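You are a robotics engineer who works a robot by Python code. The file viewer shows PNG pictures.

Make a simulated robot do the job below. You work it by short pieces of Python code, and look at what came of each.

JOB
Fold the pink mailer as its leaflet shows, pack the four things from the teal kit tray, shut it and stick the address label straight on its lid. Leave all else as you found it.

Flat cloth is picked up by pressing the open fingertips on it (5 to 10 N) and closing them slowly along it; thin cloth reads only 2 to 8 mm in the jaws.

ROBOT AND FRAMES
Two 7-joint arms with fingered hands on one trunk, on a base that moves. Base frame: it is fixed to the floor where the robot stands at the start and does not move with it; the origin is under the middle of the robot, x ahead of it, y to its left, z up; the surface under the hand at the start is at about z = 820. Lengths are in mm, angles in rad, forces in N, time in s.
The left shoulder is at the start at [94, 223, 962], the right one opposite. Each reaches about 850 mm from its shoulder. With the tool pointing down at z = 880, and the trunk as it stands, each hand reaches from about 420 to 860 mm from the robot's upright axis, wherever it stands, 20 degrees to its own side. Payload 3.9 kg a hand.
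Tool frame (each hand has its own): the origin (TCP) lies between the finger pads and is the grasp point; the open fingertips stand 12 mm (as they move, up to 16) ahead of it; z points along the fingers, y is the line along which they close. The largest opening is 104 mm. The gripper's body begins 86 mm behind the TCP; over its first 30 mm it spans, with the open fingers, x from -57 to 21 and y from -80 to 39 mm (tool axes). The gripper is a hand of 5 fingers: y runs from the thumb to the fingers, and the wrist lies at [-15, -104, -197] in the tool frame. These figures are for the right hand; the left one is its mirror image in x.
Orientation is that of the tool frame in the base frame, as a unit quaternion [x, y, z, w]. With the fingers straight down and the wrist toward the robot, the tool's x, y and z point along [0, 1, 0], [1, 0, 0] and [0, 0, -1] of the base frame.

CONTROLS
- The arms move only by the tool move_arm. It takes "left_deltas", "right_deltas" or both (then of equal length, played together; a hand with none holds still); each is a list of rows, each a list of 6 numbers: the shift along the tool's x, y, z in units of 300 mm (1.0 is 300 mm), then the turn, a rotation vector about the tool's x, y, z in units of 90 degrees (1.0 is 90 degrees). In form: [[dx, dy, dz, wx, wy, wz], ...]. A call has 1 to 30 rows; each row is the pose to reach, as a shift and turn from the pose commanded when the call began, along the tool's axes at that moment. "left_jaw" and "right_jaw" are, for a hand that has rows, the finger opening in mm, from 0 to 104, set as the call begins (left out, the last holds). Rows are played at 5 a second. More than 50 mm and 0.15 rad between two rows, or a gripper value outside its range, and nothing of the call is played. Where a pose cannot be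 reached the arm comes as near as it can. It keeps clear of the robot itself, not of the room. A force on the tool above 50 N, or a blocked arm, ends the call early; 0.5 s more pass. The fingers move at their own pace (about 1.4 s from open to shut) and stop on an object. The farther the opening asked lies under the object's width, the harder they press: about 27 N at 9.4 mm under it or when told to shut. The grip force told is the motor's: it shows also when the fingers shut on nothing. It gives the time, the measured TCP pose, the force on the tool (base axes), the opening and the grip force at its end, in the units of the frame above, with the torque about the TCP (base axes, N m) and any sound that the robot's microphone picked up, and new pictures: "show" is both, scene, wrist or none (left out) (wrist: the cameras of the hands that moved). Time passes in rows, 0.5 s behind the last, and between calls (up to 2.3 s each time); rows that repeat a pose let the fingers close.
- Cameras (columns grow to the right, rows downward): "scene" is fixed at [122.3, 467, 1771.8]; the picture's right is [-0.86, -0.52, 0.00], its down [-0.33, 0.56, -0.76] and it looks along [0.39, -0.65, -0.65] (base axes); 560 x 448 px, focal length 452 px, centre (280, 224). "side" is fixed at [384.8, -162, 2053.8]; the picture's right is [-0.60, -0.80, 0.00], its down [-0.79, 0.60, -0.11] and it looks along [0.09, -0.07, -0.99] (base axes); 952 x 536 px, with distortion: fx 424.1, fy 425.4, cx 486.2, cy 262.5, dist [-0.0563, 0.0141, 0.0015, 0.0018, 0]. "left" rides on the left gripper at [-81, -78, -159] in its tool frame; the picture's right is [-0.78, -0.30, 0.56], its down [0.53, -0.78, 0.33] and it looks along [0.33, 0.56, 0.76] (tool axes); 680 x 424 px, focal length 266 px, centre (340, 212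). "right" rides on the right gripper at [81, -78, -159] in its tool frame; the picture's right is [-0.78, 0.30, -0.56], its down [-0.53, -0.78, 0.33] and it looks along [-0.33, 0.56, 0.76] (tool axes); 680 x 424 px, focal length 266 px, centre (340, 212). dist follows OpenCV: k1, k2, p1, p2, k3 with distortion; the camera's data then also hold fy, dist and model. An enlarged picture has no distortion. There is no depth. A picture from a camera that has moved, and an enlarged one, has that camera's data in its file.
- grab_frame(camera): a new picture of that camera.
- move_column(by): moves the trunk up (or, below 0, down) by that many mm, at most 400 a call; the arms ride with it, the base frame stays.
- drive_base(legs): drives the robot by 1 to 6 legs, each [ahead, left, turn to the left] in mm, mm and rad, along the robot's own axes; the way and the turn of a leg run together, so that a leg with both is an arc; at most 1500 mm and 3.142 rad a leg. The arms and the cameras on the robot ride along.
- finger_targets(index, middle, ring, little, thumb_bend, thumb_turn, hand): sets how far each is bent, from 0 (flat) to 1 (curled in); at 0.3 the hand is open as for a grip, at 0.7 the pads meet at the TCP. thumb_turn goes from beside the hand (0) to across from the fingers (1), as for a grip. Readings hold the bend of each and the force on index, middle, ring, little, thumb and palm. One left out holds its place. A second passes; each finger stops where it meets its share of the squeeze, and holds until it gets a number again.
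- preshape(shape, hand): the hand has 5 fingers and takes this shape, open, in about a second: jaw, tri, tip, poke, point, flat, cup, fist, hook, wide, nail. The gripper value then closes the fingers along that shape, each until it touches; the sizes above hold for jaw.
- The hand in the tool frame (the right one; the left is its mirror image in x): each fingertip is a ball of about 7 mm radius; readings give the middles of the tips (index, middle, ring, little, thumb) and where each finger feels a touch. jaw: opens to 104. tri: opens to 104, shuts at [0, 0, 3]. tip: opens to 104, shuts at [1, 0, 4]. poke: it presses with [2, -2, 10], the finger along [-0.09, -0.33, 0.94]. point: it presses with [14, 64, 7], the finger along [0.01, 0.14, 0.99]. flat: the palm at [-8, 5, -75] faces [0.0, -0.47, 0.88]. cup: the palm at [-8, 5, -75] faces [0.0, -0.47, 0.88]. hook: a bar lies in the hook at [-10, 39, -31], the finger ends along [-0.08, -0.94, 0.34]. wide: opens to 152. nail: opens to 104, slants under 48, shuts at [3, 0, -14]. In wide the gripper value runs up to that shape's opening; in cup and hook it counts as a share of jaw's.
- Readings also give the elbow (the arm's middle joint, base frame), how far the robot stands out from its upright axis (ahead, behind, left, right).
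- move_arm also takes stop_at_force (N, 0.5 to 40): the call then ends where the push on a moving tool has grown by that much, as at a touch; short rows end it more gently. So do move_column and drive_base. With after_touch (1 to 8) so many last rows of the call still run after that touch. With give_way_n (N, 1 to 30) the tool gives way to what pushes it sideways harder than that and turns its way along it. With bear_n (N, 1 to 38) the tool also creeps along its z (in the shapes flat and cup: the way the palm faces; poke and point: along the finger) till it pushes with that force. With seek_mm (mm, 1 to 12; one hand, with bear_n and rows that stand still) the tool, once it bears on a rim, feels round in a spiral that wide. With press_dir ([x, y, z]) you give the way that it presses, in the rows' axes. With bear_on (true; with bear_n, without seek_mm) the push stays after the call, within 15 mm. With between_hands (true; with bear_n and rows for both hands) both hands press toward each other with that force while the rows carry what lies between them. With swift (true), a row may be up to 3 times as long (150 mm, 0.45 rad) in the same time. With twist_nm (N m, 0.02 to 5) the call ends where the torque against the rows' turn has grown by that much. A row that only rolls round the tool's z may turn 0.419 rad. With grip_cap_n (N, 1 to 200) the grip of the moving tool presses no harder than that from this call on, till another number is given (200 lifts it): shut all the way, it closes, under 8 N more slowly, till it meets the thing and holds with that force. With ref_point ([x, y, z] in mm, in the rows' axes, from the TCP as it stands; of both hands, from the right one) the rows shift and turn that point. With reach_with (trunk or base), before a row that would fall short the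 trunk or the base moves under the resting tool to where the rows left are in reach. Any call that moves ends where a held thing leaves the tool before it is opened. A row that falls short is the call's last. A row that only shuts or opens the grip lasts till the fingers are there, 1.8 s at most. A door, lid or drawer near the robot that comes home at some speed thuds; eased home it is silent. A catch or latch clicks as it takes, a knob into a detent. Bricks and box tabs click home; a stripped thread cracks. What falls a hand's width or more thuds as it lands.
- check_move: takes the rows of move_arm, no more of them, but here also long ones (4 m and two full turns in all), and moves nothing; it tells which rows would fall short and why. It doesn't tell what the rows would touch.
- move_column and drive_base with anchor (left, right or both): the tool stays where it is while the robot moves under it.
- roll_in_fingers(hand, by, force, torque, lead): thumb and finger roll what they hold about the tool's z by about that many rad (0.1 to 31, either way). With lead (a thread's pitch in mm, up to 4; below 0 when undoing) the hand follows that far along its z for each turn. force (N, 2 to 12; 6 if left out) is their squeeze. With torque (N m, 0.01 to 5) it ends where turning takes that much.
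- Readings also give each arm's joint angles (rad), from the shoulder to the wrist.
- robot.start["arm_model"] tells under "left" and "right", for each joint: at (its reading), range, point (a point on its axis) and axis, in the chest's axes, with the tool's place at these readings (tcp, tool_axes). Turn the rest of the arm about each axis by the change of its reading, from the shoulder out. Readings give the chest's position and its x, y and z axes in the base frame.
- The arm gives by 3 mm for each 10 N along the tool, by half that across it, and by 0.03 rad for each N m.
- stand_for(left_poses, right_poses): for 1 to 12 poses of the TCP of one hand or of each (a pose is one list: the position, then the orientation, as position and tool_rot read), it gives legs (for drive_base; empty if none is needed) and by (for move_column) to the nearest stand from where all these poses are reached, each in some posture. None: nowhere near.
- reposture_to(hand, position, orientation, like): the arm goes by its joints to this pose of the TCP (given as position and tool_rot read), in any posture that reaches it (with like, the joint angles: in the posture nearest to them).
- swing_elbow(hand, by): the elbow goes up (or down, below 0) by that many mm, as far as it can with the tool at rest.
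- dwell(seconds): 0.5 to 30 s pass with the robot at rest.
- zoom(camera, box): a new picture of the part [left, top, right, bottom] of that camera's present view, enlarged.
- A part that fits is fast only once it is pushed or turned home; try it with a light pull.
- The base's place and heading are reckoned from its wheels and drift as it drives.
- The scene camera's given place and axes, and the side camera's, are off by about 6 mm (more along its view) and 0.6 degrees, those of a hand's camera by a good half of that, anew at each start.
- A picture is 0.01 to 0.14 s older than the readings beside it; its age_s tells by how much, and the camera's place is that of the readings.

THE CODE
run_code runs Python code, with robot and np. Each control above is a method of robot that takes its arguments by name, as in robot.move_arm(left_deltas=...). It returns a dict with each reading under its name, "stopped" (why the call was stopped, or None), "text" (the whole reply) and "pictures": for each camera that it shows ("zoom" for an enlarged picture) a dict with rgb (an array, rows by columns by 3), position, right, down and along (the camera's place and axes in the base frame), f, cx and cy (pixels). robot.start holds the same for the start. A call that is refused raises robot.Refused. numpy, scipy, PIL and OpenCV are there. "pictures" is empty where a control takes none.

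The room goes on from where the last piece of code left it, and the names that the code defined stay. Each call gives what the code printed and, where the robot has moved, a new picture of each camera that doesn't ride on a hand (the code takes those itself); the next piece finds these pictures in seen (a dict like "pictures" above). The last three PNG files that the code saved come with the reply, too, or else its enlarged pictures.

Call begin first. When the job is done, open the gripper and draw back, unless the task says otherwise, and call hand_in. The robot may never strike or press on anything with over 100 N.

Request:
begin()

```text
The code runs in /workdir/runs/start0.
clock: 0.0
left_position: [528.5, 95.1, 1068.2]
left_tool_rot: [0.707, 0.707, -0.001, -0.001]
left_force: [-0.4, -0.1, 0.3]
left_ft_torque: [-0.01, 0.01, 0.0]
left_width: 103.4
left_grip_force: 0.2
left_shape: jaw
left_bend: [0.3, 0.3, 0.3, 0.3, 0.3, 0.97]
left_finger forces: [0.1, 0.0, 0.0, 0.0, 0.1, 0.0]
left_fingertips: [[-6.6, 58.0, 2.9], [10.6, 58.8, 4.3], [28.4, 60.1, -0.3], [42.6, 56.9, -19.5], [-0.7, -58.7, 2.1]]
left_joint angles: [2.271, 0.449, -1.07, 1.628, -1.789, 1.965, -2.063]
left_elbow: [370.0, 351.6, 1085.6]
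right_position: [380.4, -268.4, 1081.7]
right_tool_rot: [0.707, 0.707, 0.0, -0.001]
right_force: [-0.5, -0.8, -0.8]
right_ft_torque: [-0.03, -0.01, -0.02]
right_width: 103.4
right_grip_force: 0.1
right_shape: jaw
right_bend: [0.3, 0.3, 0.3, 0.3, 0.3, 0.97]
right_finger forces: [0.0, 0.1, 0.1, 0.0, 0.0, 0.0]
right_fingertips: [[5.8, 57.2, 3.0], [-11.1, 59.5, 3.7], [-28.3, 58.3, -0.4], [-43.6, 56.8, -18.3], [-0.1, -59.5, 1.8]]
right_joint angles: [2.543, 1.065, -1.094, 2.014, -1.33, 2.012, -2.136]
right_elbow: [224.2, -499.5, 1079.1]
trunk travel left (down, up): [-100.0, 291.0]
robot x, y, heading: [0.9, 0.1, 0.004]
stands out: [604.0, 446.0, 425.0, 577.0]
chest position: [58.6, -1.6, 972.2]
chest axes: [[0.9547, 0.0003, -0.2977], [0.0, 1.0, 0.0009], [0.2977, -0.0009, 0.9547]]
at 0 s; pictures: scene, side
```

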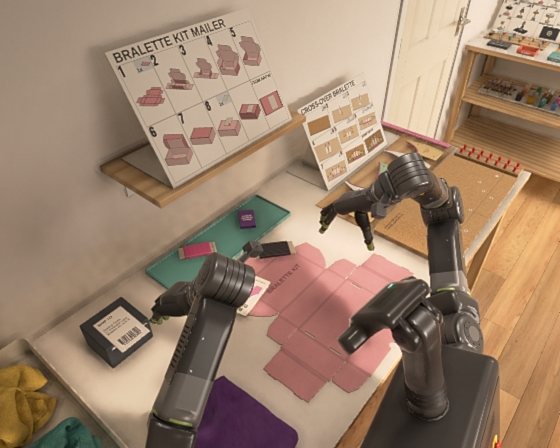

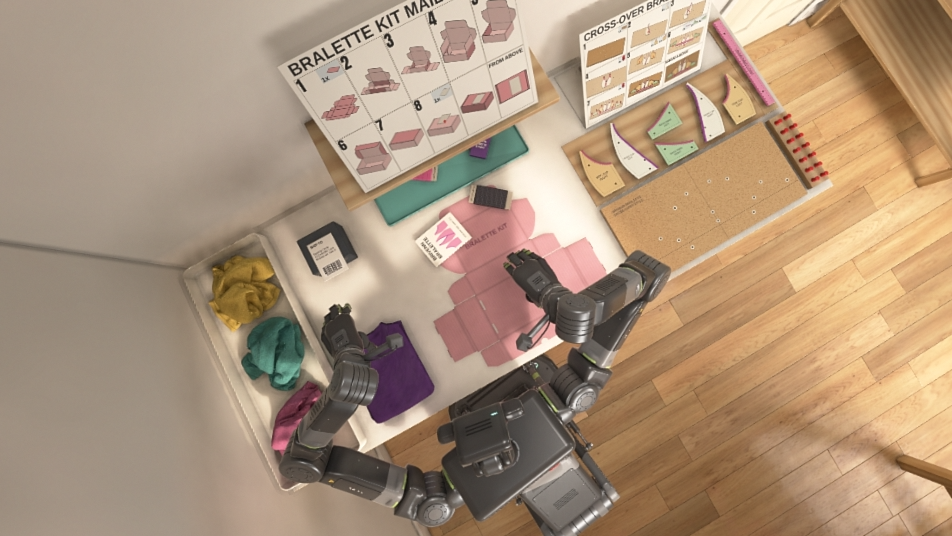

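```python
from PIL import Image
import os
print(os.getcwd())
print(robot.start.keys())
def save(p,name):
    Image.fromarray(np.asarray(p['rgb']).astype(np.uint8)).save(name)
r=robot.zoom(camera='scene',box=[100,0,300,195]); save(r['pictures']['zoom'],'a.png'); print(r['text'])
r=robot.zoom(camera='side',box=[270,0,560,200]); save(r['pictures']['zoom'],'b.png'); print(r['text'])
r=robot.zoom(camera='side',box=[280,110,640,400]); save(r['pictures']['zoom'],'c.png'); print(r['text'])
print({k:v for k,v in r['pictures']['zoom'].items() if k!='rgb'})
```

```text
/workdir/runs/start0
dict_keys(['stopped', 'text', 'clock', 'left_position', 'left_tool_rot', 'left_force', 'left_ft_torque', 'left_width', 'left_grip_force', 'left_shape', 'left_bend', 'left_finger forces', 'left_fingertips', 'left_joint angles', 'left_elbow', 'right_position', 'right_tool_rot', 'right_force', 'right_ft_torque', 'right_width', 'right_grip_force', 'right_shape', 'right_bend', 'right_finger forces', 'right_fingertips', 'right_joint angles', 'right_elbow', 'trunk travel left (down, up)', 'robot x, y, heading', 'stands out', 'chest position', 'chest axes', 'pictures', 'arm_model'])
2.30 times; it has an f, cx and cy of its own
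2.56 times; it has an f, cx and cy of its own
1.82 times; it has an f, cx and cy of its own
{'position': array([ 384.8, -162. , 2053.8]), 'right': array([-0.6025, -0.7981,  0.    ]), 'down': array([-0.7934,  0.599 , -0.1083]), 'along': array([ 0.0864, -0.0652, -0.9941]), 'f': 770.6, 'cx': 526.4, 'cy': 283.0, 'age_s': 0.026}
at 0 s; pictures: a.png, b.png, c.png
```

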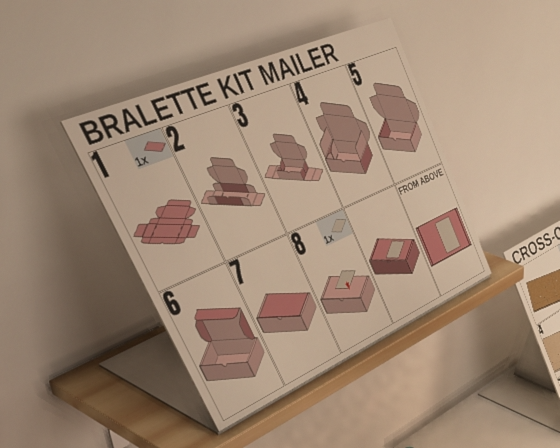

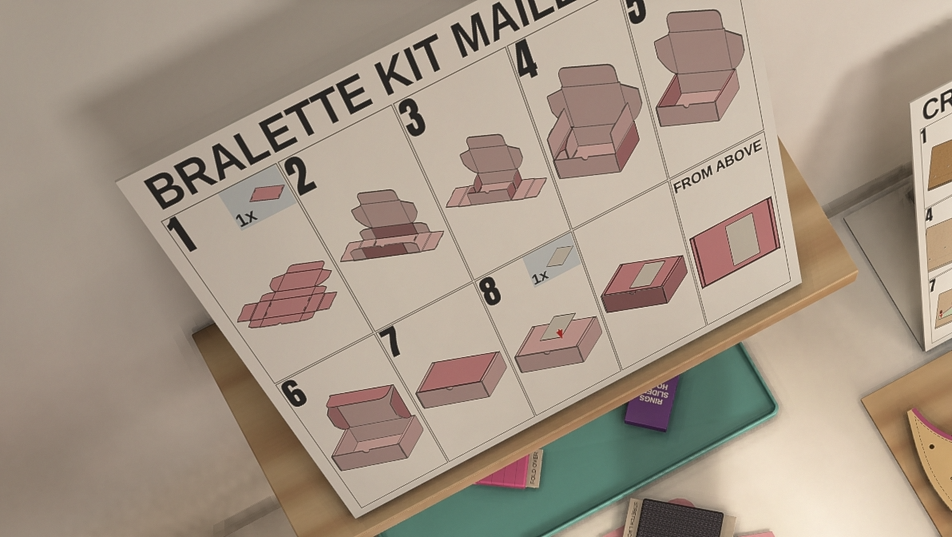

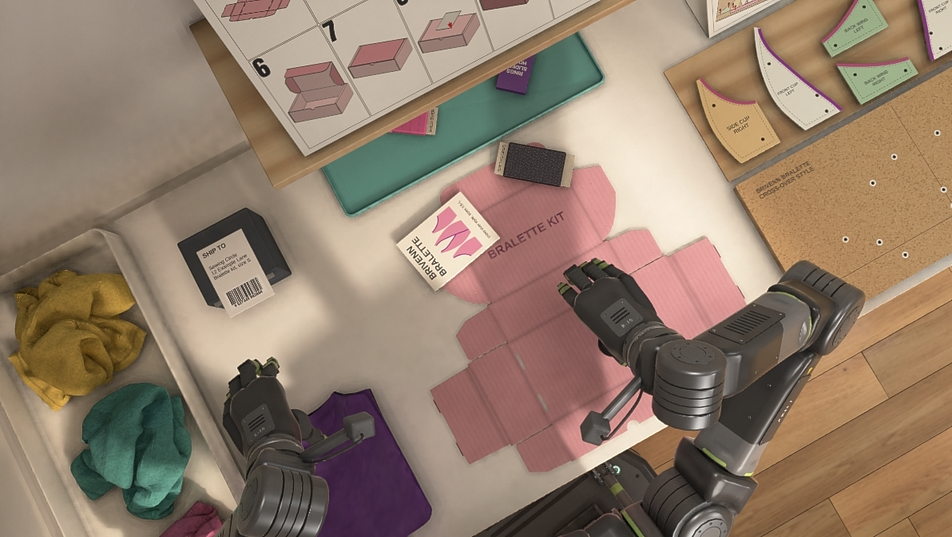

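```python
def Z(cam,box,name=None):
    r=robot.zoom(camera=cam,box=box); p=r['pictures']['zoom']
    if name: save(p,name)
    return p
Z('side',[310,50,460,135],'a.png')
Z('side',[395,5,535,90],'b.png')
Z('side',[345,100,485,185],'c.png')
```

```text
at 0 s; pictures: a.png, b.png, c.png
```

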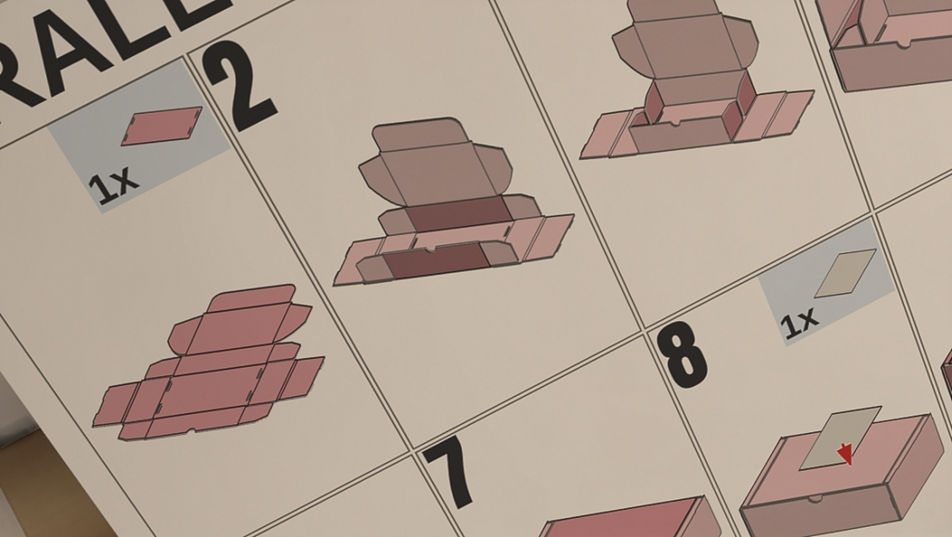

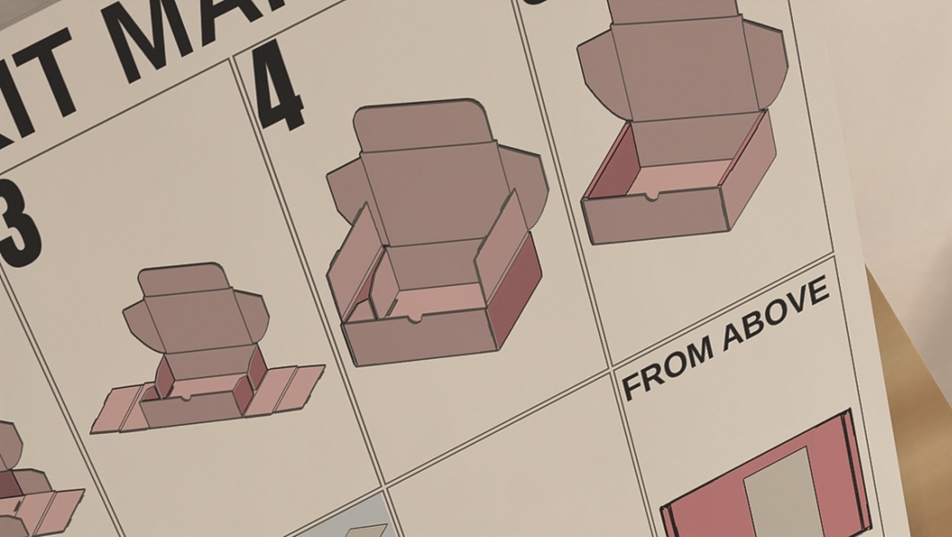

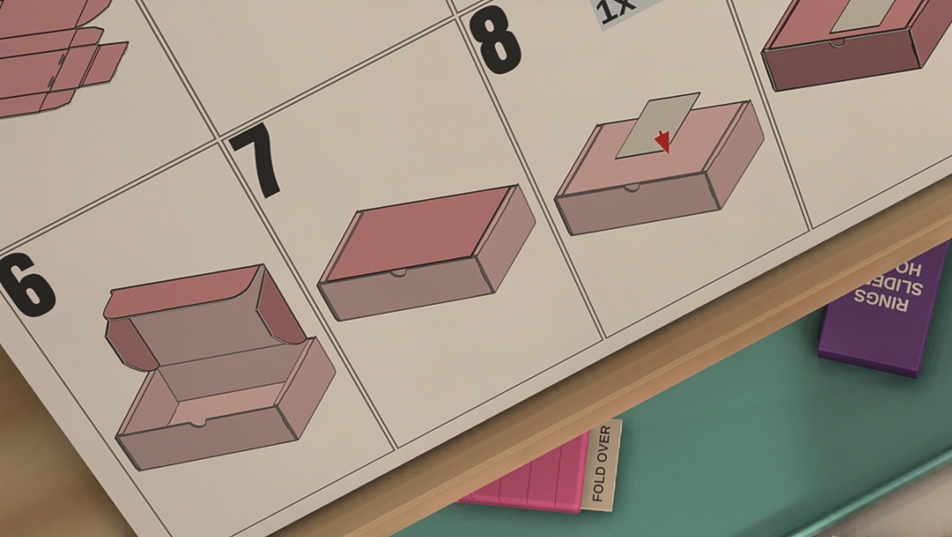

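```python
Z('side',[440,55,550,125],'a.png')
Z('side',[270,205,390,290],'b.png')
Z('side',[390,165,560,280],'c.png')
```

```text
at 0 s; pictures: a.png, b.png, c.png
```

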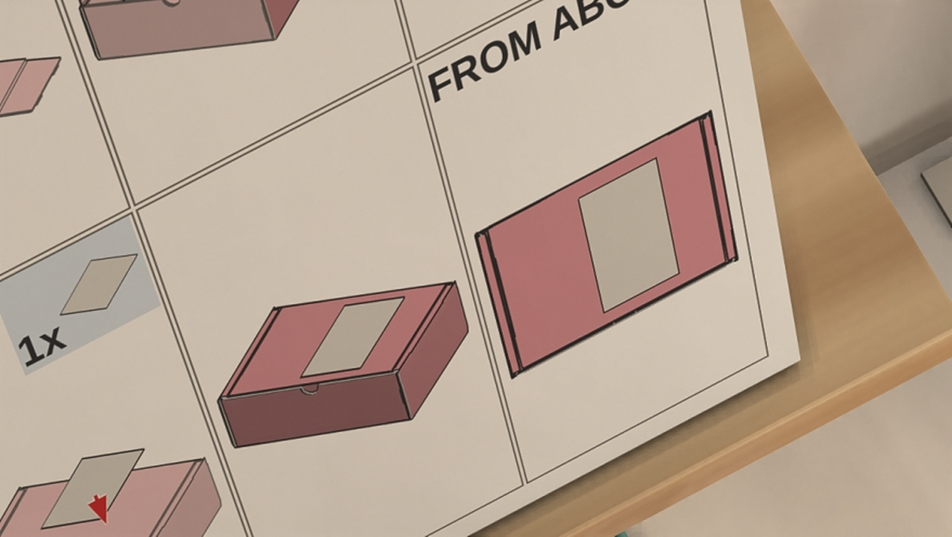

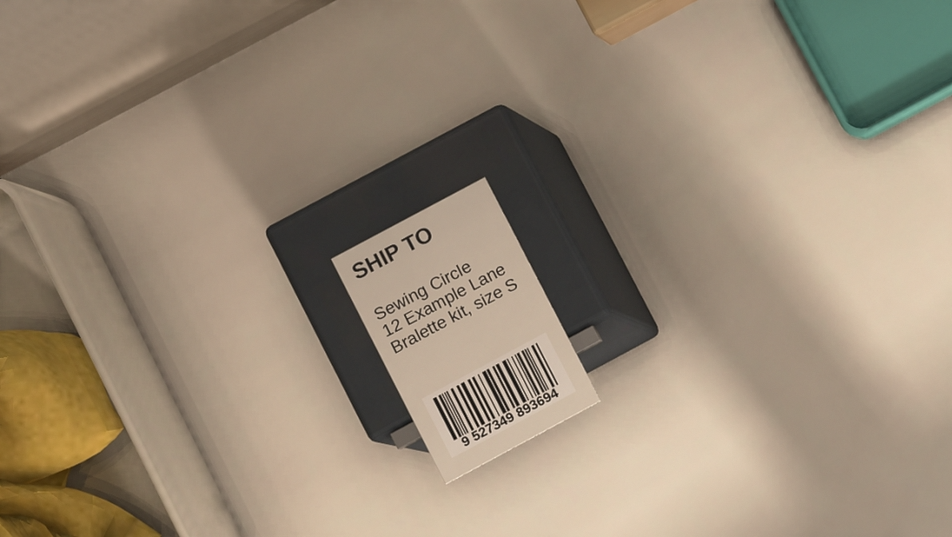

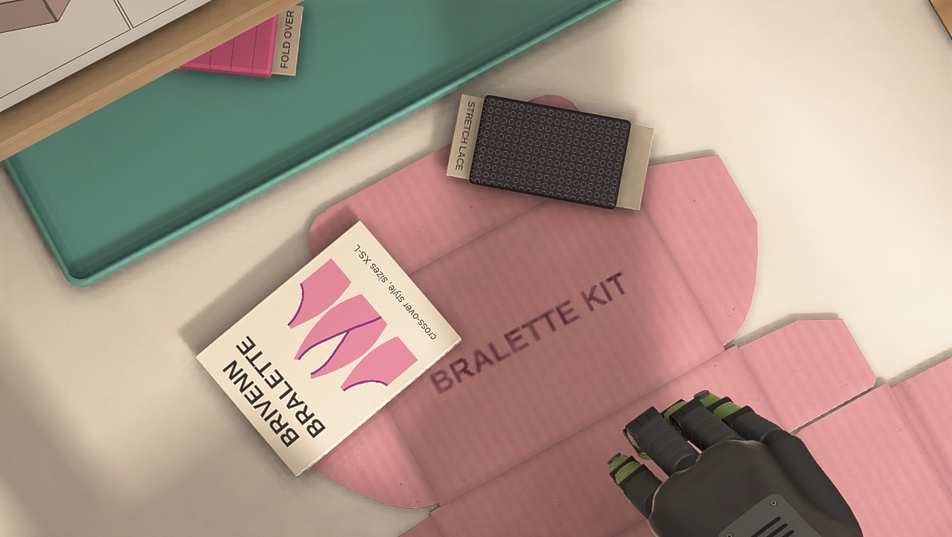

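```python
Z('scene',[130,185,330,335],'a.png')
Z('scene',[60,270,180,380],'b.png')
Z('scene',[230,230,430,410],'c.png')
print(robot.start['arm_model'])
for k,p in robot.start['pictures'].items(): print(k,{a:b for a,b in p.items() if a!='rgb'})
```

```text
{'left': {'at': [2.27015, 0.44925, -1.06989, 1.62787, -1.78844, 1.96507, -2.06315], 'range': [[-1.15192, 2.96706], [-0.40143, 2.56563], [-2.56563, 2.56563], [0.03491, 2.51327], [-2.86234, 2.86234], [-2.00713, 2.00713], [-3.00197, 3.00197]], 'point': [[37.6, 154.4, 0.0], [37.6, 224.0, -0.1], [105.3, 266.7, 57.0], [262.7, 350.5, 202.6], [270.7, 279.6, 270.9], [258.7, 112.5, 390.0], [303.4, 112.4, 358.0]], 'axis': [[-0.0003, -1.0, 0.0009], [-0.6455, 0.0009, 0.7637], [-0.6881, -0.4346, -0.5811], [0.7254, -0.4332, -0.5349], [0.0585, 0.8131, -0.5792], [0.5131, 0.4733, 0.7161], [-0.8131, 0.0007, 0.5821]], 'slides': [False, False, False, False, False, False, False], 'tcp': [417.3, 97.3, 233.0], 'tool_axes': [[0.0002, 1.0, -0.0009], [0.9542, 0.0001, 0.2991], [0.2991, -0.0009, -0.9542]]}, 'right': {'at': [2.54294, 1.06517, -1.09397, 2.01359, -1.32959, 2.01184, -2.13576], 'range': [[-1.15192, 2.96706], [-0.40143, 2.56563], [-2.56563, 2.56563], [0.03491, 2.51327], [-2.86234, 2.86234], [-2.00713, 2.00713], [-3.00197, 3.00197]], 'point': [[37.5, -152.6, 0.3], [37.5, -222.1, 0.3], [64.2, -308.1, 39.8], [127.7, -500.0, 149.9], [126.8, -438.2, 226.9], [113.4, -281.0, 358.9], [158.2, -281.1, 326.9]], 'axis': [[-0.0003, -1.0, 0.0009], [0.8274, -0.0007, -0.5616], [0.2718, -0.8746, 0.4015], [-0.9607, -0.2219, 0.167], [-0.065, 0.7643, 0.6416], [-0.4917, 0.535, -0.6871], [0.813, -0.0007, -0.5823]], 'slides': [False, False, False, False, False, False, False], 'tcp': [272.1, -266.2, 201.8], 'tool_axes': [[0.0003, 1.0, -0.0008], [0.9543, -0.0001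, 0.2988], [0.2988, -0.0008, -0.9543]]}}
scene {'position': array([ 122.3,  467. , 1771.8]), 'right': array([-0.8566, -0.516 ,  0.    ]), 'down': array([-0.3346,  0.5554, -0.7613]), 'along': array([ 0.3929, -0.6521, -0.6484]), 'f': 451.9, 'cx': 280.0, 'cy': 224.0, 'age_s': 0.036}
right {'position': array([ 302.9, -186.3, 1242.2]), 'right': array([ 0.2964, -0.7766,  0.5558]), 'down': array([-0.7776, -0.5342, -0.3316]), 'along': array([ 0.5545, -0.3339, -0.7622]), 'f': 266.1, 'cx': 340.0, 'cy': 212.0, 'age_s': 0.032}
left {'position': array([ 449.7,   16.5, 1227.9]), 'right': array([-0.2961, -0.7752, -0.5581]), 'down': array([-0.7769,  0.5354, -0.3315]), 'along': array([ 0.5558,  0.3353, -0.7607]), 'f': 266.1, 'cx': 340.0, 'cy': 212.0, 'age_s': 0.043}
side {'position': array([ 384.8, -162. , 2053.8]), 'right': array([-0.6025, -0.7981,  0.    ]), 'down': array([-0.7934,  0.599 , -0.1083]), 'along': array([ 0.0864, -0.0652, -0.9941]), 'f': 424.1, 'cx': 486.2, 'cy': 262.5, 'fy': 425.4, 'dist': array([-0.0563,  0.0141,  0.0015,  0.0018,  0.    ]), 'model': 'radial', 'age_s': 0.026}
at 0 s; pictures: a.png, b.png, c.png
```

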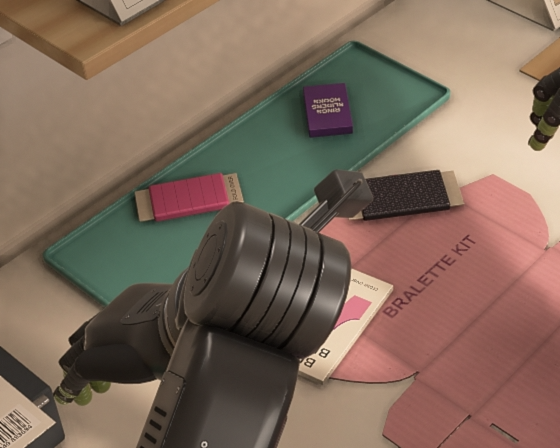

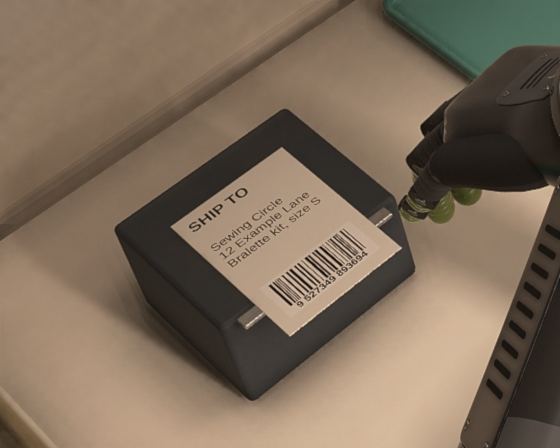

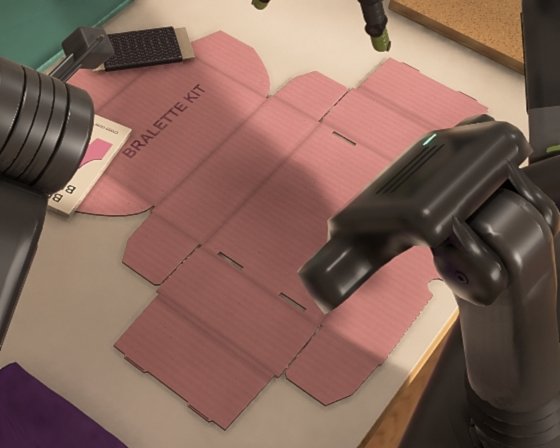

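```python
src = r'''
import numpy as np, cv2
from PIL import Image, ImageDraw
from scipy.spatial.transform import Rotation as Rot, Slerp
np.set_printoptions(precision=1,suppress=True,linewidth=160)
def save(p,name):
    a=p['rgb'] if isinstance(p,dict) else p
    Image.fromarray(np.asarray(a).astype(np.uint8)).save(name)
def Z(cam,box,name=None):
    r=robot.zoom(camera=cam,box=[int(b) for b in box]); p=r['pictures']['zoom']
    if name: save(p,name)
    return p
def G(cam,name=None):
    r=robot.grab_frame(camera=cam); p=r['pictures'][cam]
    if name: save(p,name)
    return p
def camR(p): return np.array([p['right'],p['down'],p['along']],float)
def proj(p,P):
    P=np.asarray(P,float); sh=P.shape[:-1]; Q=(P.reshape(-1,3)-p['position'])@camR(p).T
    x=Q[:,0]/Q[:,2]; y=Q[:,1]/Q[:,2]
    if 'dist' in p and p['dist'] is not None:
        k1,k2,p1,p2,k3=p['dist']; r2=x*x+y*y; f=1+k1*r2+k2*r2**2+k3*r2**3
        x,y=x*f+2*p1*x*y+p2*(r2+2*x*x), y*f+p1*(r2+2*y*y)+2*p2*x*y
    uv=np.stack([p['f']*x+p['cx'],p.get('fy',p['f'])*y+p['cy']],-1)
    uv[Q[:,2]<=0]=-1e4
    return uv.reshape(sh+(2,))
def ray(p,uv):
    u,v=uv; x=(u-p['cx'])/p['f']; y=(v-p['cy'])/p.get('fy',p['f'])
    if 'dist' in p and p['dist'] is not None:
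        K=np.eye(3); x,y=cv2.undistortPoints(np.array([[[x,y]]],float),K,np.array(p['dist'],float))[0,0]
    d=camR(p).T@np.array([x,y,1.]); return d/np.linalg.norm(d)
def unp(p,uv,z=820):
    d=ray(p,uv); o=np.array(p['position'],float); return o+d*(z-o[2])/d[2]
def tri(*obs):
    A=np.zeros((3,3)); b=np.zeros(3); L=[]
    for p,uv in obs:
        d=ray(p,uv); o=np.array(p['position'],float); M=np.eye(3)-np.outer(d,d); A+=M; b+=M@o; L.append((M,o))
    X=np.linalg.solve(A,b); return X,[round(float(np.linalg.norm(M@(X-o))),1) for M,o in L]
def ortho(p,x0,x1,y0,y1,z=820,s=2.0,name=None,grid=50,marks=()):
    # picture: up = +x, right = -y
    W=int((y1-y0)*s); H=int((x1-x0)*s)
    yy=y1-(np.arange(W)+.5)/s; xx=x1-(np.arange(H)+.5)/s
    X,Y=np.meshgrid(xx,yy,indexing='ij'); P=np.stack([X,Y,np.full_like(X,z)],-1)
    uv=proj(p,P).astype(np.float32)-0.5
    im=cv2.remap(np.asarray(p['rgb']).astype(np.uint8),uv[...,0],uv[...,1],cv2.INTER_CUBIC)
    I=Image.fromarray(im); D=ImageDraw.Draw(I,'RGBA')
    if grid:
        for x in range(int(np.ceil(x0/grid)*grid),int(x1)+1,grid):
            D.line([(0,(x1-x)*s),(W,(x1-x)*s)],fill=(0,0,255,50)); D.text((2,(x1-x)*s),str(x),fill=(0,0,255,255))
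        for y in range(int(np.ceil(y0/grid)*grid),int(y1)+1,grid):
            D.line([((y1-y)*s,0),((y1-y)*s,H)],fill=(0,0,255,50)); D.text(((y1-y)*s+2,2),str(y),fill=(0,0,255,255))
    for m in marks:
        u,v=(y1-m[1])*s,(x1-m[0])*s; D.ellipse([u-2,v-2,u+2,v+2],outline=(0,255,0,255))
    if name: I.save(name)
    return np.array(I)
def zoomat(cam,P,half,name=None):
    p=CAM[cam]; u,v=proj(p,np.array(P,float)); H,W=p['rgb'].shape[:2]
    hw=half*W/H
    return Z(cam,[max(0,u-hw),max(0,v-half),min(W,u+hw),min(H,v+half)],name)
CAM={k:robot.start['pictures'][k] for k in ('scene','side')}
'''
open('h1.py','w').write(src); exec(src)
p=Z('side',[280,110,640,400])
ortho(p,200,850,-550,350,s=1.3,name='a.png')
p=Z('side',[400,170,640,380])
ortho(p,220,720,-480,20,s=2.2,name='b.png')
save(robot.start['pictures']['right'],'c.png')
```

```text
at 0 s; pictures: a.png, b.png, c.png
```

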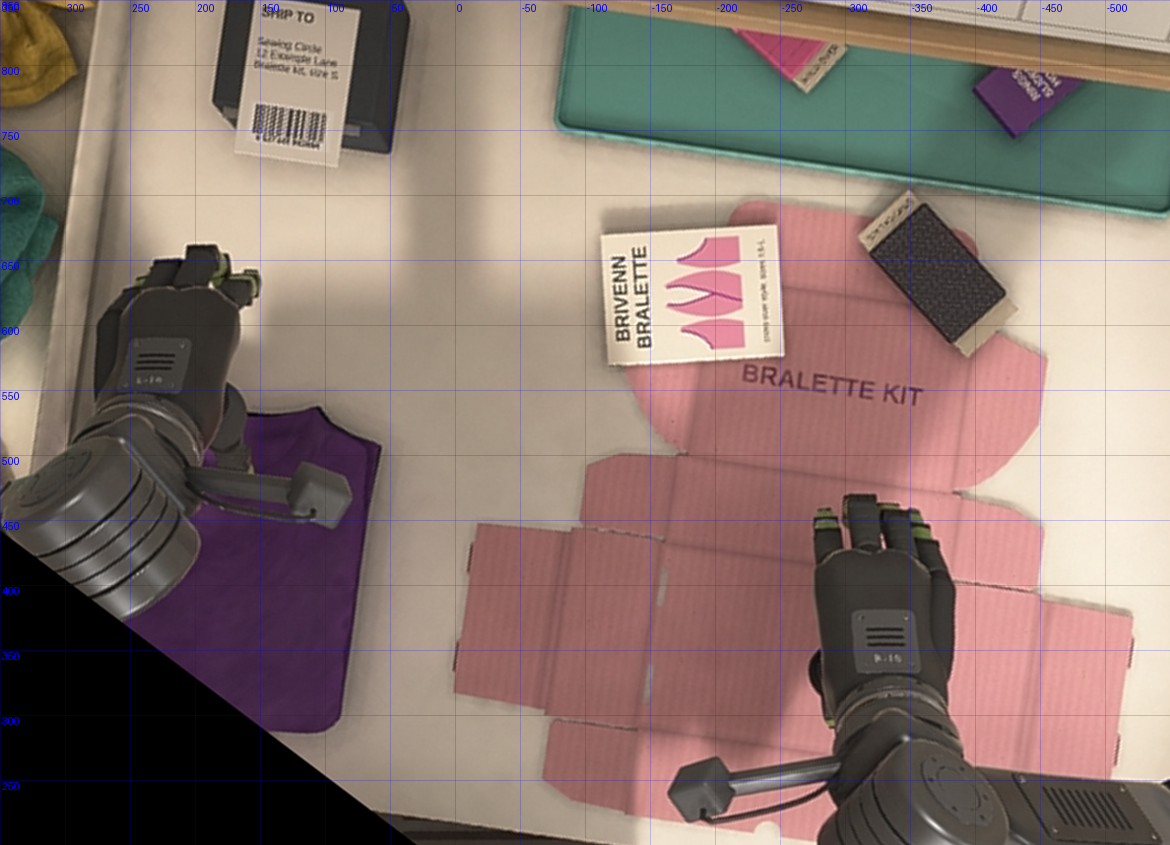

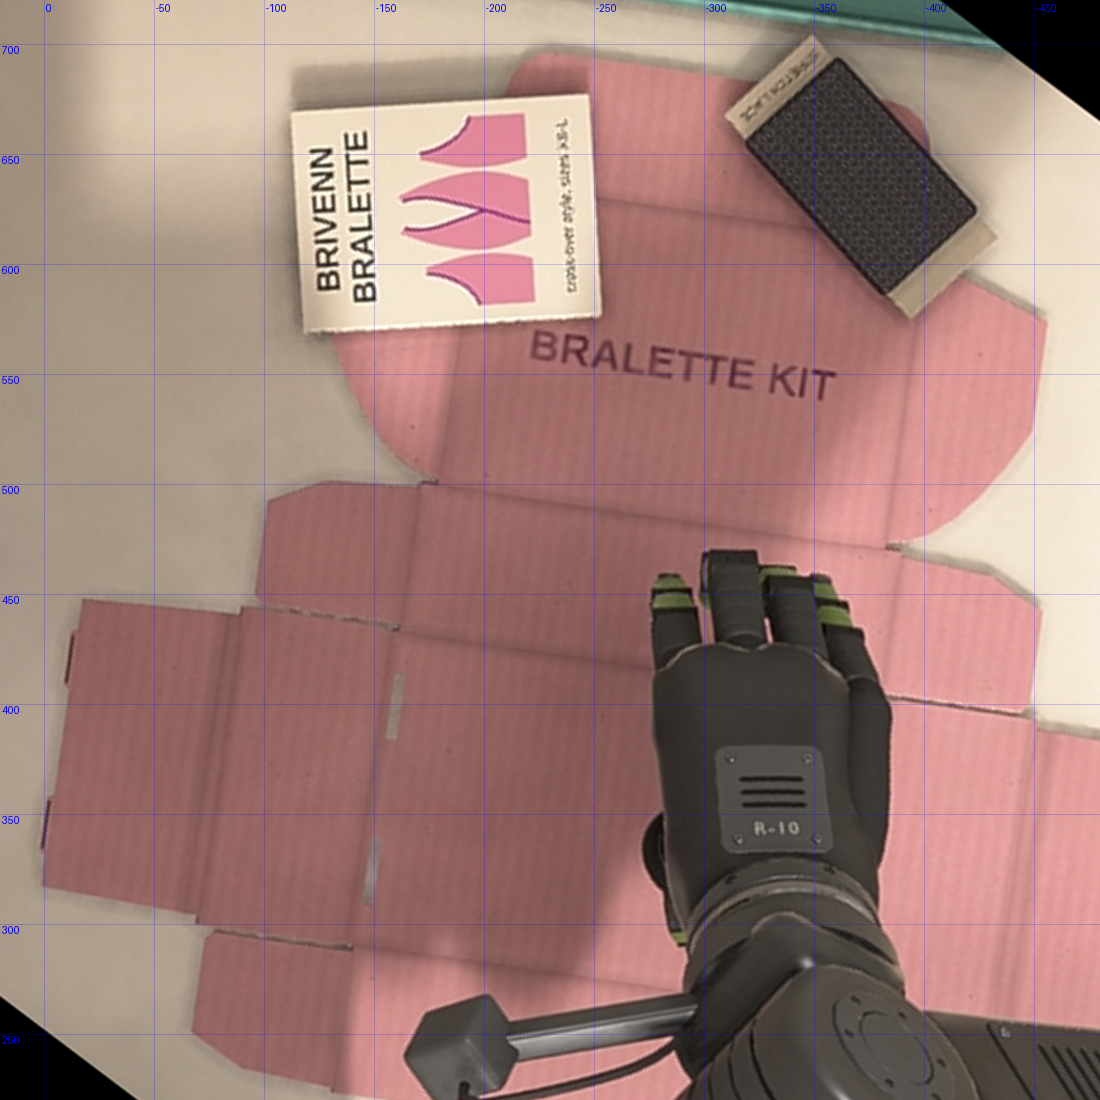

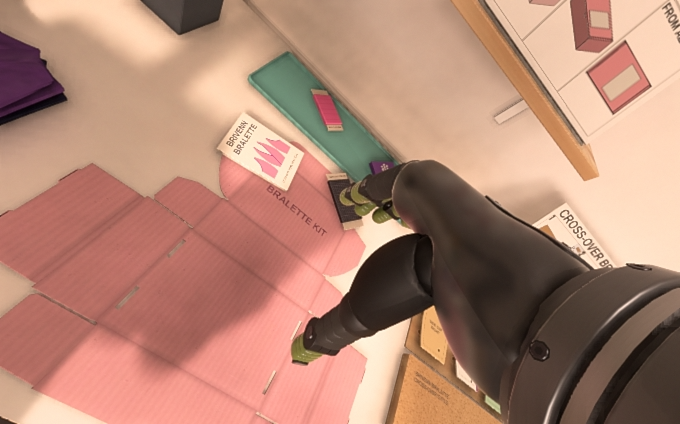

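```python
sc,sd=CAM['scene'],CAM['side']
print('shelf FL',tri((sc,(161,198)),(sd,(346,206))))
print('shelf FR',tri((sc,(305,116)),(sd,(559,98))))
print('shelf BL',tri((sc,(100,166)),(sd,(305,124))))
pa=Z('side',[270,205,390,290]); pb=Z('scene',[60,270,180,380])
for n,a,b in [('TL',(332,259),(171,223)),('TR',(485,177),(282,147)),('BR',(600,402),(402,250)),('BL',(447,484),(292,337))]:
    print(n,tri((pa,a),(pb,b)))
pa=Z('side',[410,270,540,370],'a.png'); pb=Z('scene',[250,310,370,410],'b.png')
save(robot.start['pictures']['left'],'c.png')
```

```text
shelf FL (array([ 730.4,  -56. , 1195. ]), [0.3, 0.3])
shelf FR (array([ 655.8, -561. , 1182.9]), [3.8, 3.8])
shelf BL (array([ 943.3,  -84. , 1186.1]), [3.9, 3.9])
TL (array([824.2, 133.2, 910.2]), [5.6, 5.6])
TR (array([814.8,  59.3, 906.4]), [5.1, 5.1])
BR (array([703.2,  76.3, 904. ]), [4.9, 4.9])
BL (array([713.6, 150. , 905. ]), [4.9, 4.9])
at 0 s; pictures: a.png, b.png, c.png
```

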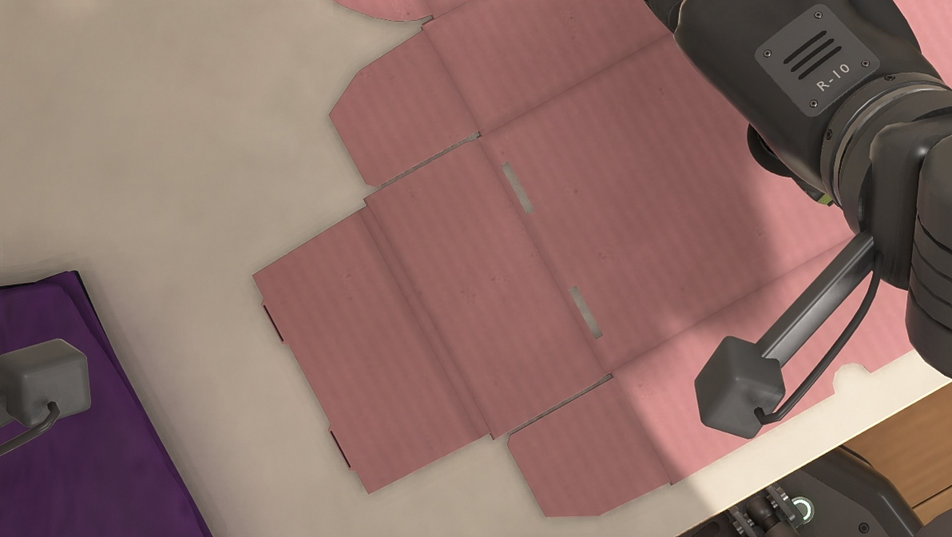

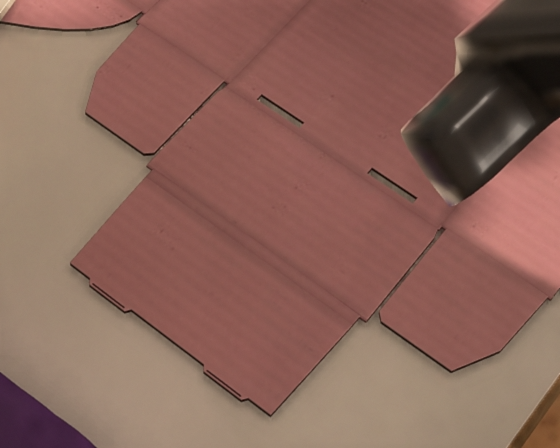

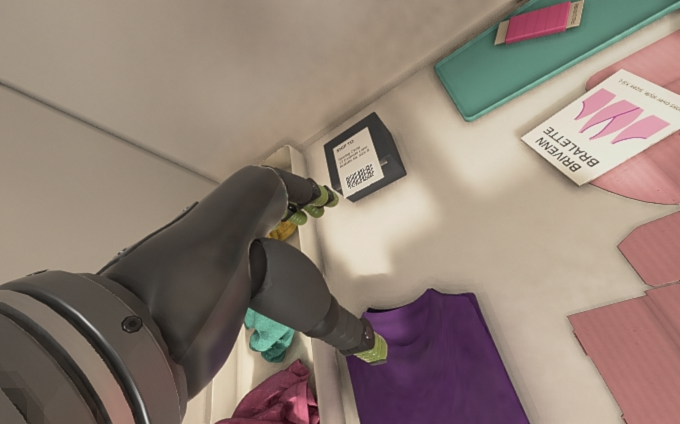

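```python
src = r'''
ST={'r':robot.start}
CMD={}
def upd(r):
    ST['r']=r; return r
def pose(h,r=None):
    r=r or ST['r']; return np.array(r[h+'_position'],float), Rot.from_quat(r[h+'_tool_rot']).as_matrix()
def brief(r=None,hs=('left','right')):
    r=r or ST['r']
    for h in hs:
        p,R=pose(h,r)
        print(h[0].upper(),'p',p,'F',np.array(r[h+'_force']),'w',r[h+'_width'],'g',r[h+'_grip_force'],'ff',r[h+'_finger forces'],'t',r['clock'])
    if r.get('stopped'): print('STOPPED:',r['stopped'])
    for l in r['text'].split('\n'):
        if any(w in l.lower() for w in ('sound','heard','click','thud','short','microph')): print('  >>',l[:300])
AM=robot.start['arm_model']
def chest(r=None):
    r=r or ST['r']; return np.array(r['chest position'],float), np.array(r['chest axes'],float).T
def fk(h,q,ch=None,full=False):
    m=AM[h]; c,Rc=ch or chest(); R=np.eye(3); t=np.zeros(3); pts=[]; axs=[]
    for i in range(7):
        a=np.array(m['axis'][i],float); a/=np.linalg.norm(a); p=np.array(m['point'][i],float)
        pts.append(c+Rc@(R@p+t)); axs.append(Rc@R@a)
        Ri=Rot.from_rotvec(a*(q[i]-m['at'][i])).as_matrix(); t=t+R@(p-Ri@p); R=R@Ri
    P=c+Rc@(R@np.array(m['tcp'])+t); Rt=Rc@R@np.array(m['tool_axes']).T
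    return (P,Rt,np.array(pts),np.array(axs)) if full else (P,Rt)
def ik(h,P,Rt,q0=None,ch=None,it=100,margin=0.03):
    q=np.array(q0 if q0 is not None else ST['r'][h+'_joint angles'],float); rg=np.array(AM[h]['range']); lo,hi=rg[:,0]+margin,rg[:,1]-margin
    for k in range(it):
        p,R,pts,axs=fk(h,q,ch,True)
        e=np.r_[(P-p)/200,Rot.from_matrix(Rt@R.T).as_rotvec()]
        if np.linalg.norm(e)<2e-3: break
        J=np.r_[np.cross(axs,p-pts).T/200,axs.T]
        for _ in range(3):
            dq=J.T@np.linalg.solve(J@J.T+0.003*np.eye(6),e)
            bad=((q>=hi-1e-6)&(dq>0))|((q<=lo+1e-6)&(dq<0))
            if not bad.any(): break
            J=J.copy(); J[:,bad]=0
        q=np.clip(q+dq*min(1,0.3/max(1e-9,abs(dq).max())),lo,hi)
    return q,np.linalg.norm(e[:3])*200,np.linalg.norm(e[3:])
'''
open('h2.py','w').write(src); exec(src)
print(fk('right',robot.start['right_joint angles']))
r=upd(robot.drive_base(legs=[[-120,0,0],[0,-200,-0.13]])); print(r['text'])
r=upd(robot.move_column(by=150)); print(r['text'])
```

```text
(array([ 378.5, -267.9, 1083.6]), array([[-0.,  1.,  0.],
       [ 1.,  0., -0.],
       [-0.,  0., -1.]]))
clock: 3.2
left_position: [408.1, -172.4, 1069.0]
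left_tool_rot: [0.751, 0.66, 0.001, -0.002]
left_force: [0.0, 0.1, 0.2]
left_ft_torque: [0.03, 0.01, -0.02]
left_width: 103.8
left_grip_force: 0.0
left_shape: jaw
left_bend: [0.3, 0.3, 0.3, 0.3, 0.3, 0.97]
left_finger forces: [0.0, 0.1, 0.0, 0.0, 0.1, 0.0]
left_fingertips: [[-6.6, 58.0, 2.9], [10.6, 58.8, 4.3], [28.4, 60.1, -0.3], [42.6, 56.9, -19.5], [-0.7, -58.7, 2.1]]
left_joint angles: [2.271, 0.449, -1.07, 1.628, -1.789, 1.965, -2.063]
left_elbow: [283.2, 97.5, 1086.4]
right_position: [214.6, -513.5, 1082.1]
right_tool_rot: [0.752, 0.659, 0.0, -0.002]
right_force: [0.6, -0.4, -0.3]
right_ft_torque: [0.02, 0.0, -0.02]
right_width: 103.8
right_grip_force: 0.1
right_shape: jaw
right_bend: [0.3, 0.3, 0.3, 0.3, 0.3, 0.97]
right_finger forces: [0.1, 0.0, 0.0, 0.1, 0.0, 0.0]
right_fingertips: [[5.8, 57.2, 3.0], [-11.1, 59.5, 3.7], [-28.3, 58.3, -0.4], [-43.6, 56.8, -18.3], [-0.1, -59.5, 1.8]]
right_joint angles: [2.541, 1.065, -1.093, 2.012, -1.328, 2.012, -2.136]
right_elbow: [31.2, -726.0, 1076.2]
trunk travel left (down, up): [-100.0, 291.0]
robot x, y, heading: [-130.6, -199.6, -0.13]
stands out: [604.0, 446.0, 425.0, 577.0]
chest position: [-70.0, -206.6, 972.5]
chest axes: [[0.9466, -0.1238, -0.2977], [0.1299, 0.9915, 0.0007], [0.2951, -0.0393, 0.9547]]
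clock: 5.7
left_position: [410.3, -173.7, 1217.4]
left_tool_rot: [0.752, 0.66, -0.003, -0.001]
left_force: [0.2, -0.1, 0.2]
left_ft_torque: [0.0, 0.01, -0.01]
left_width: 103.8
left_grip_force: 0.0
left_shape: jaw
left_bend: [0.3, 0.3, 0.3, 0.3, 0.3, 0.97]
left_finger forces: [0.0, 0.0, 0.1, 0.1, 0.0, 0.0]
left_fingertips: [[-6.6, 58.0, 2.9], [10.6, 58.8, 4.3], [28.4, 60.1, -0.3], [42.6, 56.9, -19.5], [-0.7, -58.7, 2.1]]
left_joint angles: [2.08, 0.44, -1.267, 1.452, -1.787, 1.754, -2.176]
left_elbow: [220.5, 103.7, 1264.7]
right_position: [215.6, -515.6, 1232.2]
right_tool_rot: [0.752, 0.66, -0.002, -0.001]
right_force: [0.6, 1.0, -0.6]
right_ft_torque: [0.0, 0.01, 0.0]
right_width: 103.8
right_grip_force: 0.1
right_shape: jaw
right_bend: [0.3, 0.3, 0.3, 0.3, 0.3, 0.97]
right_finger forces: [0.0, 0.1, 0.1, 0.1, 0.1, 0.1]
right_fingertips: [[5.8, 57.2, 3.0], [-11.1, 59.5, 3.7], [-28.3, 58.3, -0.4], [-43.6, 56.8, -18.3], [-0.1, -59.5, 1.8]]
right_joint angles: [2.049, 0.983, -0.951, 1.936, -1.55, 2.011, -2.229]
right_elbow: [15.1, -708.0, 1218.1]
trunk travel left (down, up): [-250.0, 141.0]
robot x, y, heading: [-130.6, -199.5, -0.13]
stands out: [606.0, 394.0, 420.0, 566.0]
chest position: [-134.7, -199.7, 1132.2]
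chest axes: [[0.9886, -0.1294, -0.077], [0.1298, 0.9915, 0.0009], [0.0762, -0.0108, 0.997]]
at 6 s; pictures: scene, side
```

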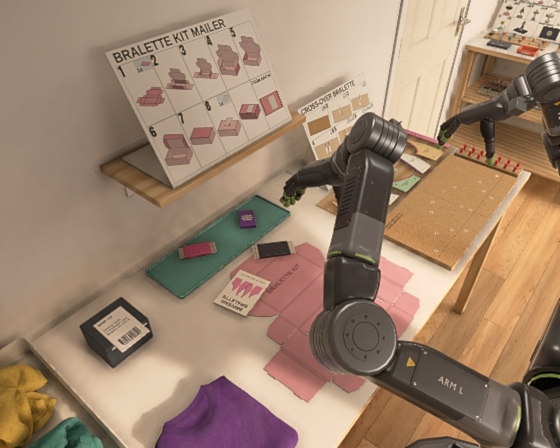

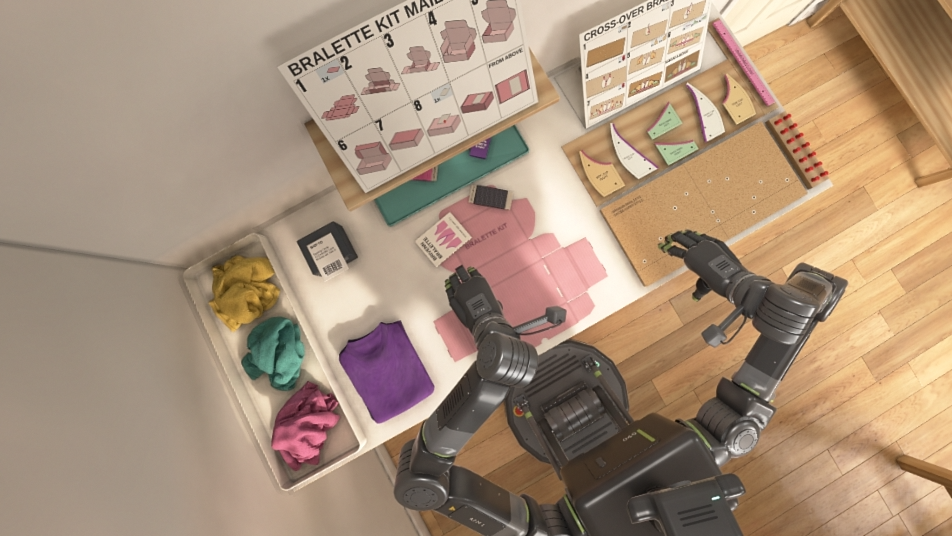

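```python
src = r'''
HD=-0.131
def Rz(a): return Rot.from_rotvec([0,0,a]).as_matrix()
def Rx(a): return Rot.from_rotvec([a,0,0]).as_matrix()
def Ry(a): return Rot.from_rotvec([0,a,0]).as_matrix()
d2r=np.pi/180
RD=np.array([[0,1,0],[1,0,0],[0,0,-1.]]).T
RW=Rz(HD)
def W(u,v,z): return RW@np.array([u,v,z],float)
def toW(P): return np.asarray(P,float)@RW
def ori(yaw=0,pitch=0,roll=0):
    # work frame: tool down, then pitch>0 swings the fingers forward (tool z toward tool y), roll about forward axis, yaw about vertical (deg)
    return RW@Rz(yaw*d2r)@Rx(roll*d2r)@Ry(-pitch*d2r)@RD
def cur(h):
    if h in CMD: return CMD[h]
    return pose(h)
def sync(*hs):
    for h in hs or ('left','right'): CMD.pop(h,None)
def ang(Ra,Rb): return np.linalg.norm(Rot.from_matrix(Ra.T@Rb).as_rotvec())
def interp(a,b,t):
    return a[0]+(b[0]-a[0])*t, a[1]@Rot.from_rotvec(Rot.from_matrix(a[1].T@b[1]).as_rotvec()*t).as_matrix()
def rows_of(c,ps):
    return [list(map(float,np.r_[c[1].T@(P-c[0])/300,Rot.from_matrix(c[1].T@R).as_rotvec()/(np.pi/2)])) for P,R in ps]
def plan(way,step,rstep):
    hs=list(way); n=max(len(way[h]) for h in hs); prev={h:cur(h) for h in hs}; out={h:[] for h in hs}
    for i in range(n):
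        tg={}
        for h in hs:
            w=way[h][min(i,len(way[h])-1)]
            tg[h]=(prev[h][0] if w[0] is None else np.array(w[0],float), prev[h][1] if w[1] is None else w[1])
        k=max(max(1,int(np.ceil(np.linalg.norm(tg[h][0]-prev[h][0])/step-1e-6)),int(np.ceil(ang(prev[h][1],tg[h][1])/rstep-1e-6))) for h in hs)
        for j in range(1,k+1):
            for h in hs: out[h].append(interp(prev[h],tg[h],j/k))
        prev=tg
    return out
def mv(left=None,right=None,step=30,rstep=0.13,hold=0,lj=None,rj=None,quiet=False,**kw):
    way={}
    for h,w in (('left',left),('right',right)):
        if w is None: continue
        way[h]=[w] if isinstance(w,tuple) else list(w)
    out=plan(way,step,rstep)
    for h in out: out[h]+= [out[h][-1]]*hold
    n=len(next(iter(out.values()))); i=0
    while i<n:
        j=min(n,i+30)
        while j>i+1 and any(ang(cur(h)[1],p[1])>2.6 for h in out for p in out[h][i:j]): j-=1
        a=dict(kw)
        for h in out: a[h+'_deltas']=rows_of(cur(h),out[h][i:j])
        if i==0:
            if lj is not None: a['left_jaw']=float(lj)
            if rj is not None: a['right_jaw']=float(rj)
        r=upd(robot.move_arm(**a)); bad=bool(r.get('stopped'))
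        for h in out:
            tg=out[h][j-1]; m=pose(h); e=np.linalg.norm(m[0]-tg[0]); ea=ang(m[1],tg[1])
            if bad or 'bear_n' in kw or 'give_way_n' in kw or e>12 or ea>0.12:
                CMD.pop(h,None)
                if not bad and 'bear_n' not in kw and 'give_way_n' not in kw: print('!! off target',h,round(e,1),round(ea,3)); bad=True
            else: CMD[h]=tg
        if bad: break
        i=j
    if not quiet or bad: br(hs=list(out))
    return r
def br(r=None,hs=('left','right')):
    r=r or ST['r']
    for h in hs:
        p,R=pose(h,r); s=''
        if h in CMD: s='err '+str(toW(p-CMD[h][0]))+' %.3f'%ang(R,CMD[h][1])
        print(h[0].upper(),'W',toW(p),'F',toW(r[h+'_force']),'w',r[h+'_width'],'g',r[h+'_grip_force'],'ff',r[h+'_finger forces'],s,'t',r['clock'])
    if r.get('stopped'): print('STOPPED:',r['stopped'])
    for l in r['text'].split('\n'):
        k=l.split(':')[0]
        if k not in KNOWN and l.strip(): print('  >>',l[:400])
KNOWN=set(k for k in robot.start.keys())
def tips(h,r=None):
    r=r or ST['r']; p,R=pose(h,r); return toW(p+np.array(r[h+'_fingertips'])@R.T)
def chk(h,ps):
    if isinstance(ps,tuple): ps=[ps]
    r=robot.check_move(**{h+'_deltas':rows_of(cur(h),ps)}); print(r['text'][:700]); return r
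def orthoW(p,u0,u1,v0,v1,z=820,s=2.0,name=None,grid=50,marks=()):
    q=dict(p)
    for k in ('position','right','down','along'): q[k]=toW(p[k])
    return ortho(q,u0,u1,v0,v1,z,s,name,grid,marks)
def unpW(p,uv,z=820): return toW(unp(p,uv,z))
def triW(*obs):
    X,e=tri(*obs); return toW(X),e
def za(cam,Pw,half,name=None): return zoomat(cam,W(*Pw),half,name)
'''
open('h3.py','w').write(src); exec(src)
br()
chk('left',(W(380,150,1100),ori()))
mv(left=(W(380,150,1150),ori()))
p=Z('side',[380,150,660,400])
orthoW(p,200,800,-520,80,s=1.8,name='a.png')
```

```text
L W [ 429.5 -118.6 1217.4] F [ 0.2 -0.1  0.2] w 103.8 g 0.0 ff [0.0, 0.0, 0.1, 0.1, 0.0, 0.0]  t 5.7
R W [ 281.1 -483.  1232.2] F [ 0.5  1.1 -0.6] w 103.8 g 0.1 ff [0.0, 0.1, 0.1, 0.1, 0.1, 0.1]  t 5.7
every row is in reach
left fingertips at the last pose, as now bent (base frame): [[451.0, 87.0, 1101.0], [454.0, 104.0, 1100.0], [457.0, 121.0, 1104.0], [456.0, 136.0, 1123.0], [335.0, 108.0, 1101.0]]
L W [ 377.5  151.8 1151.4] F [0.3 0.  0.5] w 103.8 g 0.1 ff [0.0, 0.0, 0.0, 0.0, 0.0, 0.0] err [-2.5  1.8  1.4] 0.005 t 8.9
  >> left joints allow a turn about the tool's z of: [0.349, -2.094]
at 9 s; pictures: scene, side, a.png
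```

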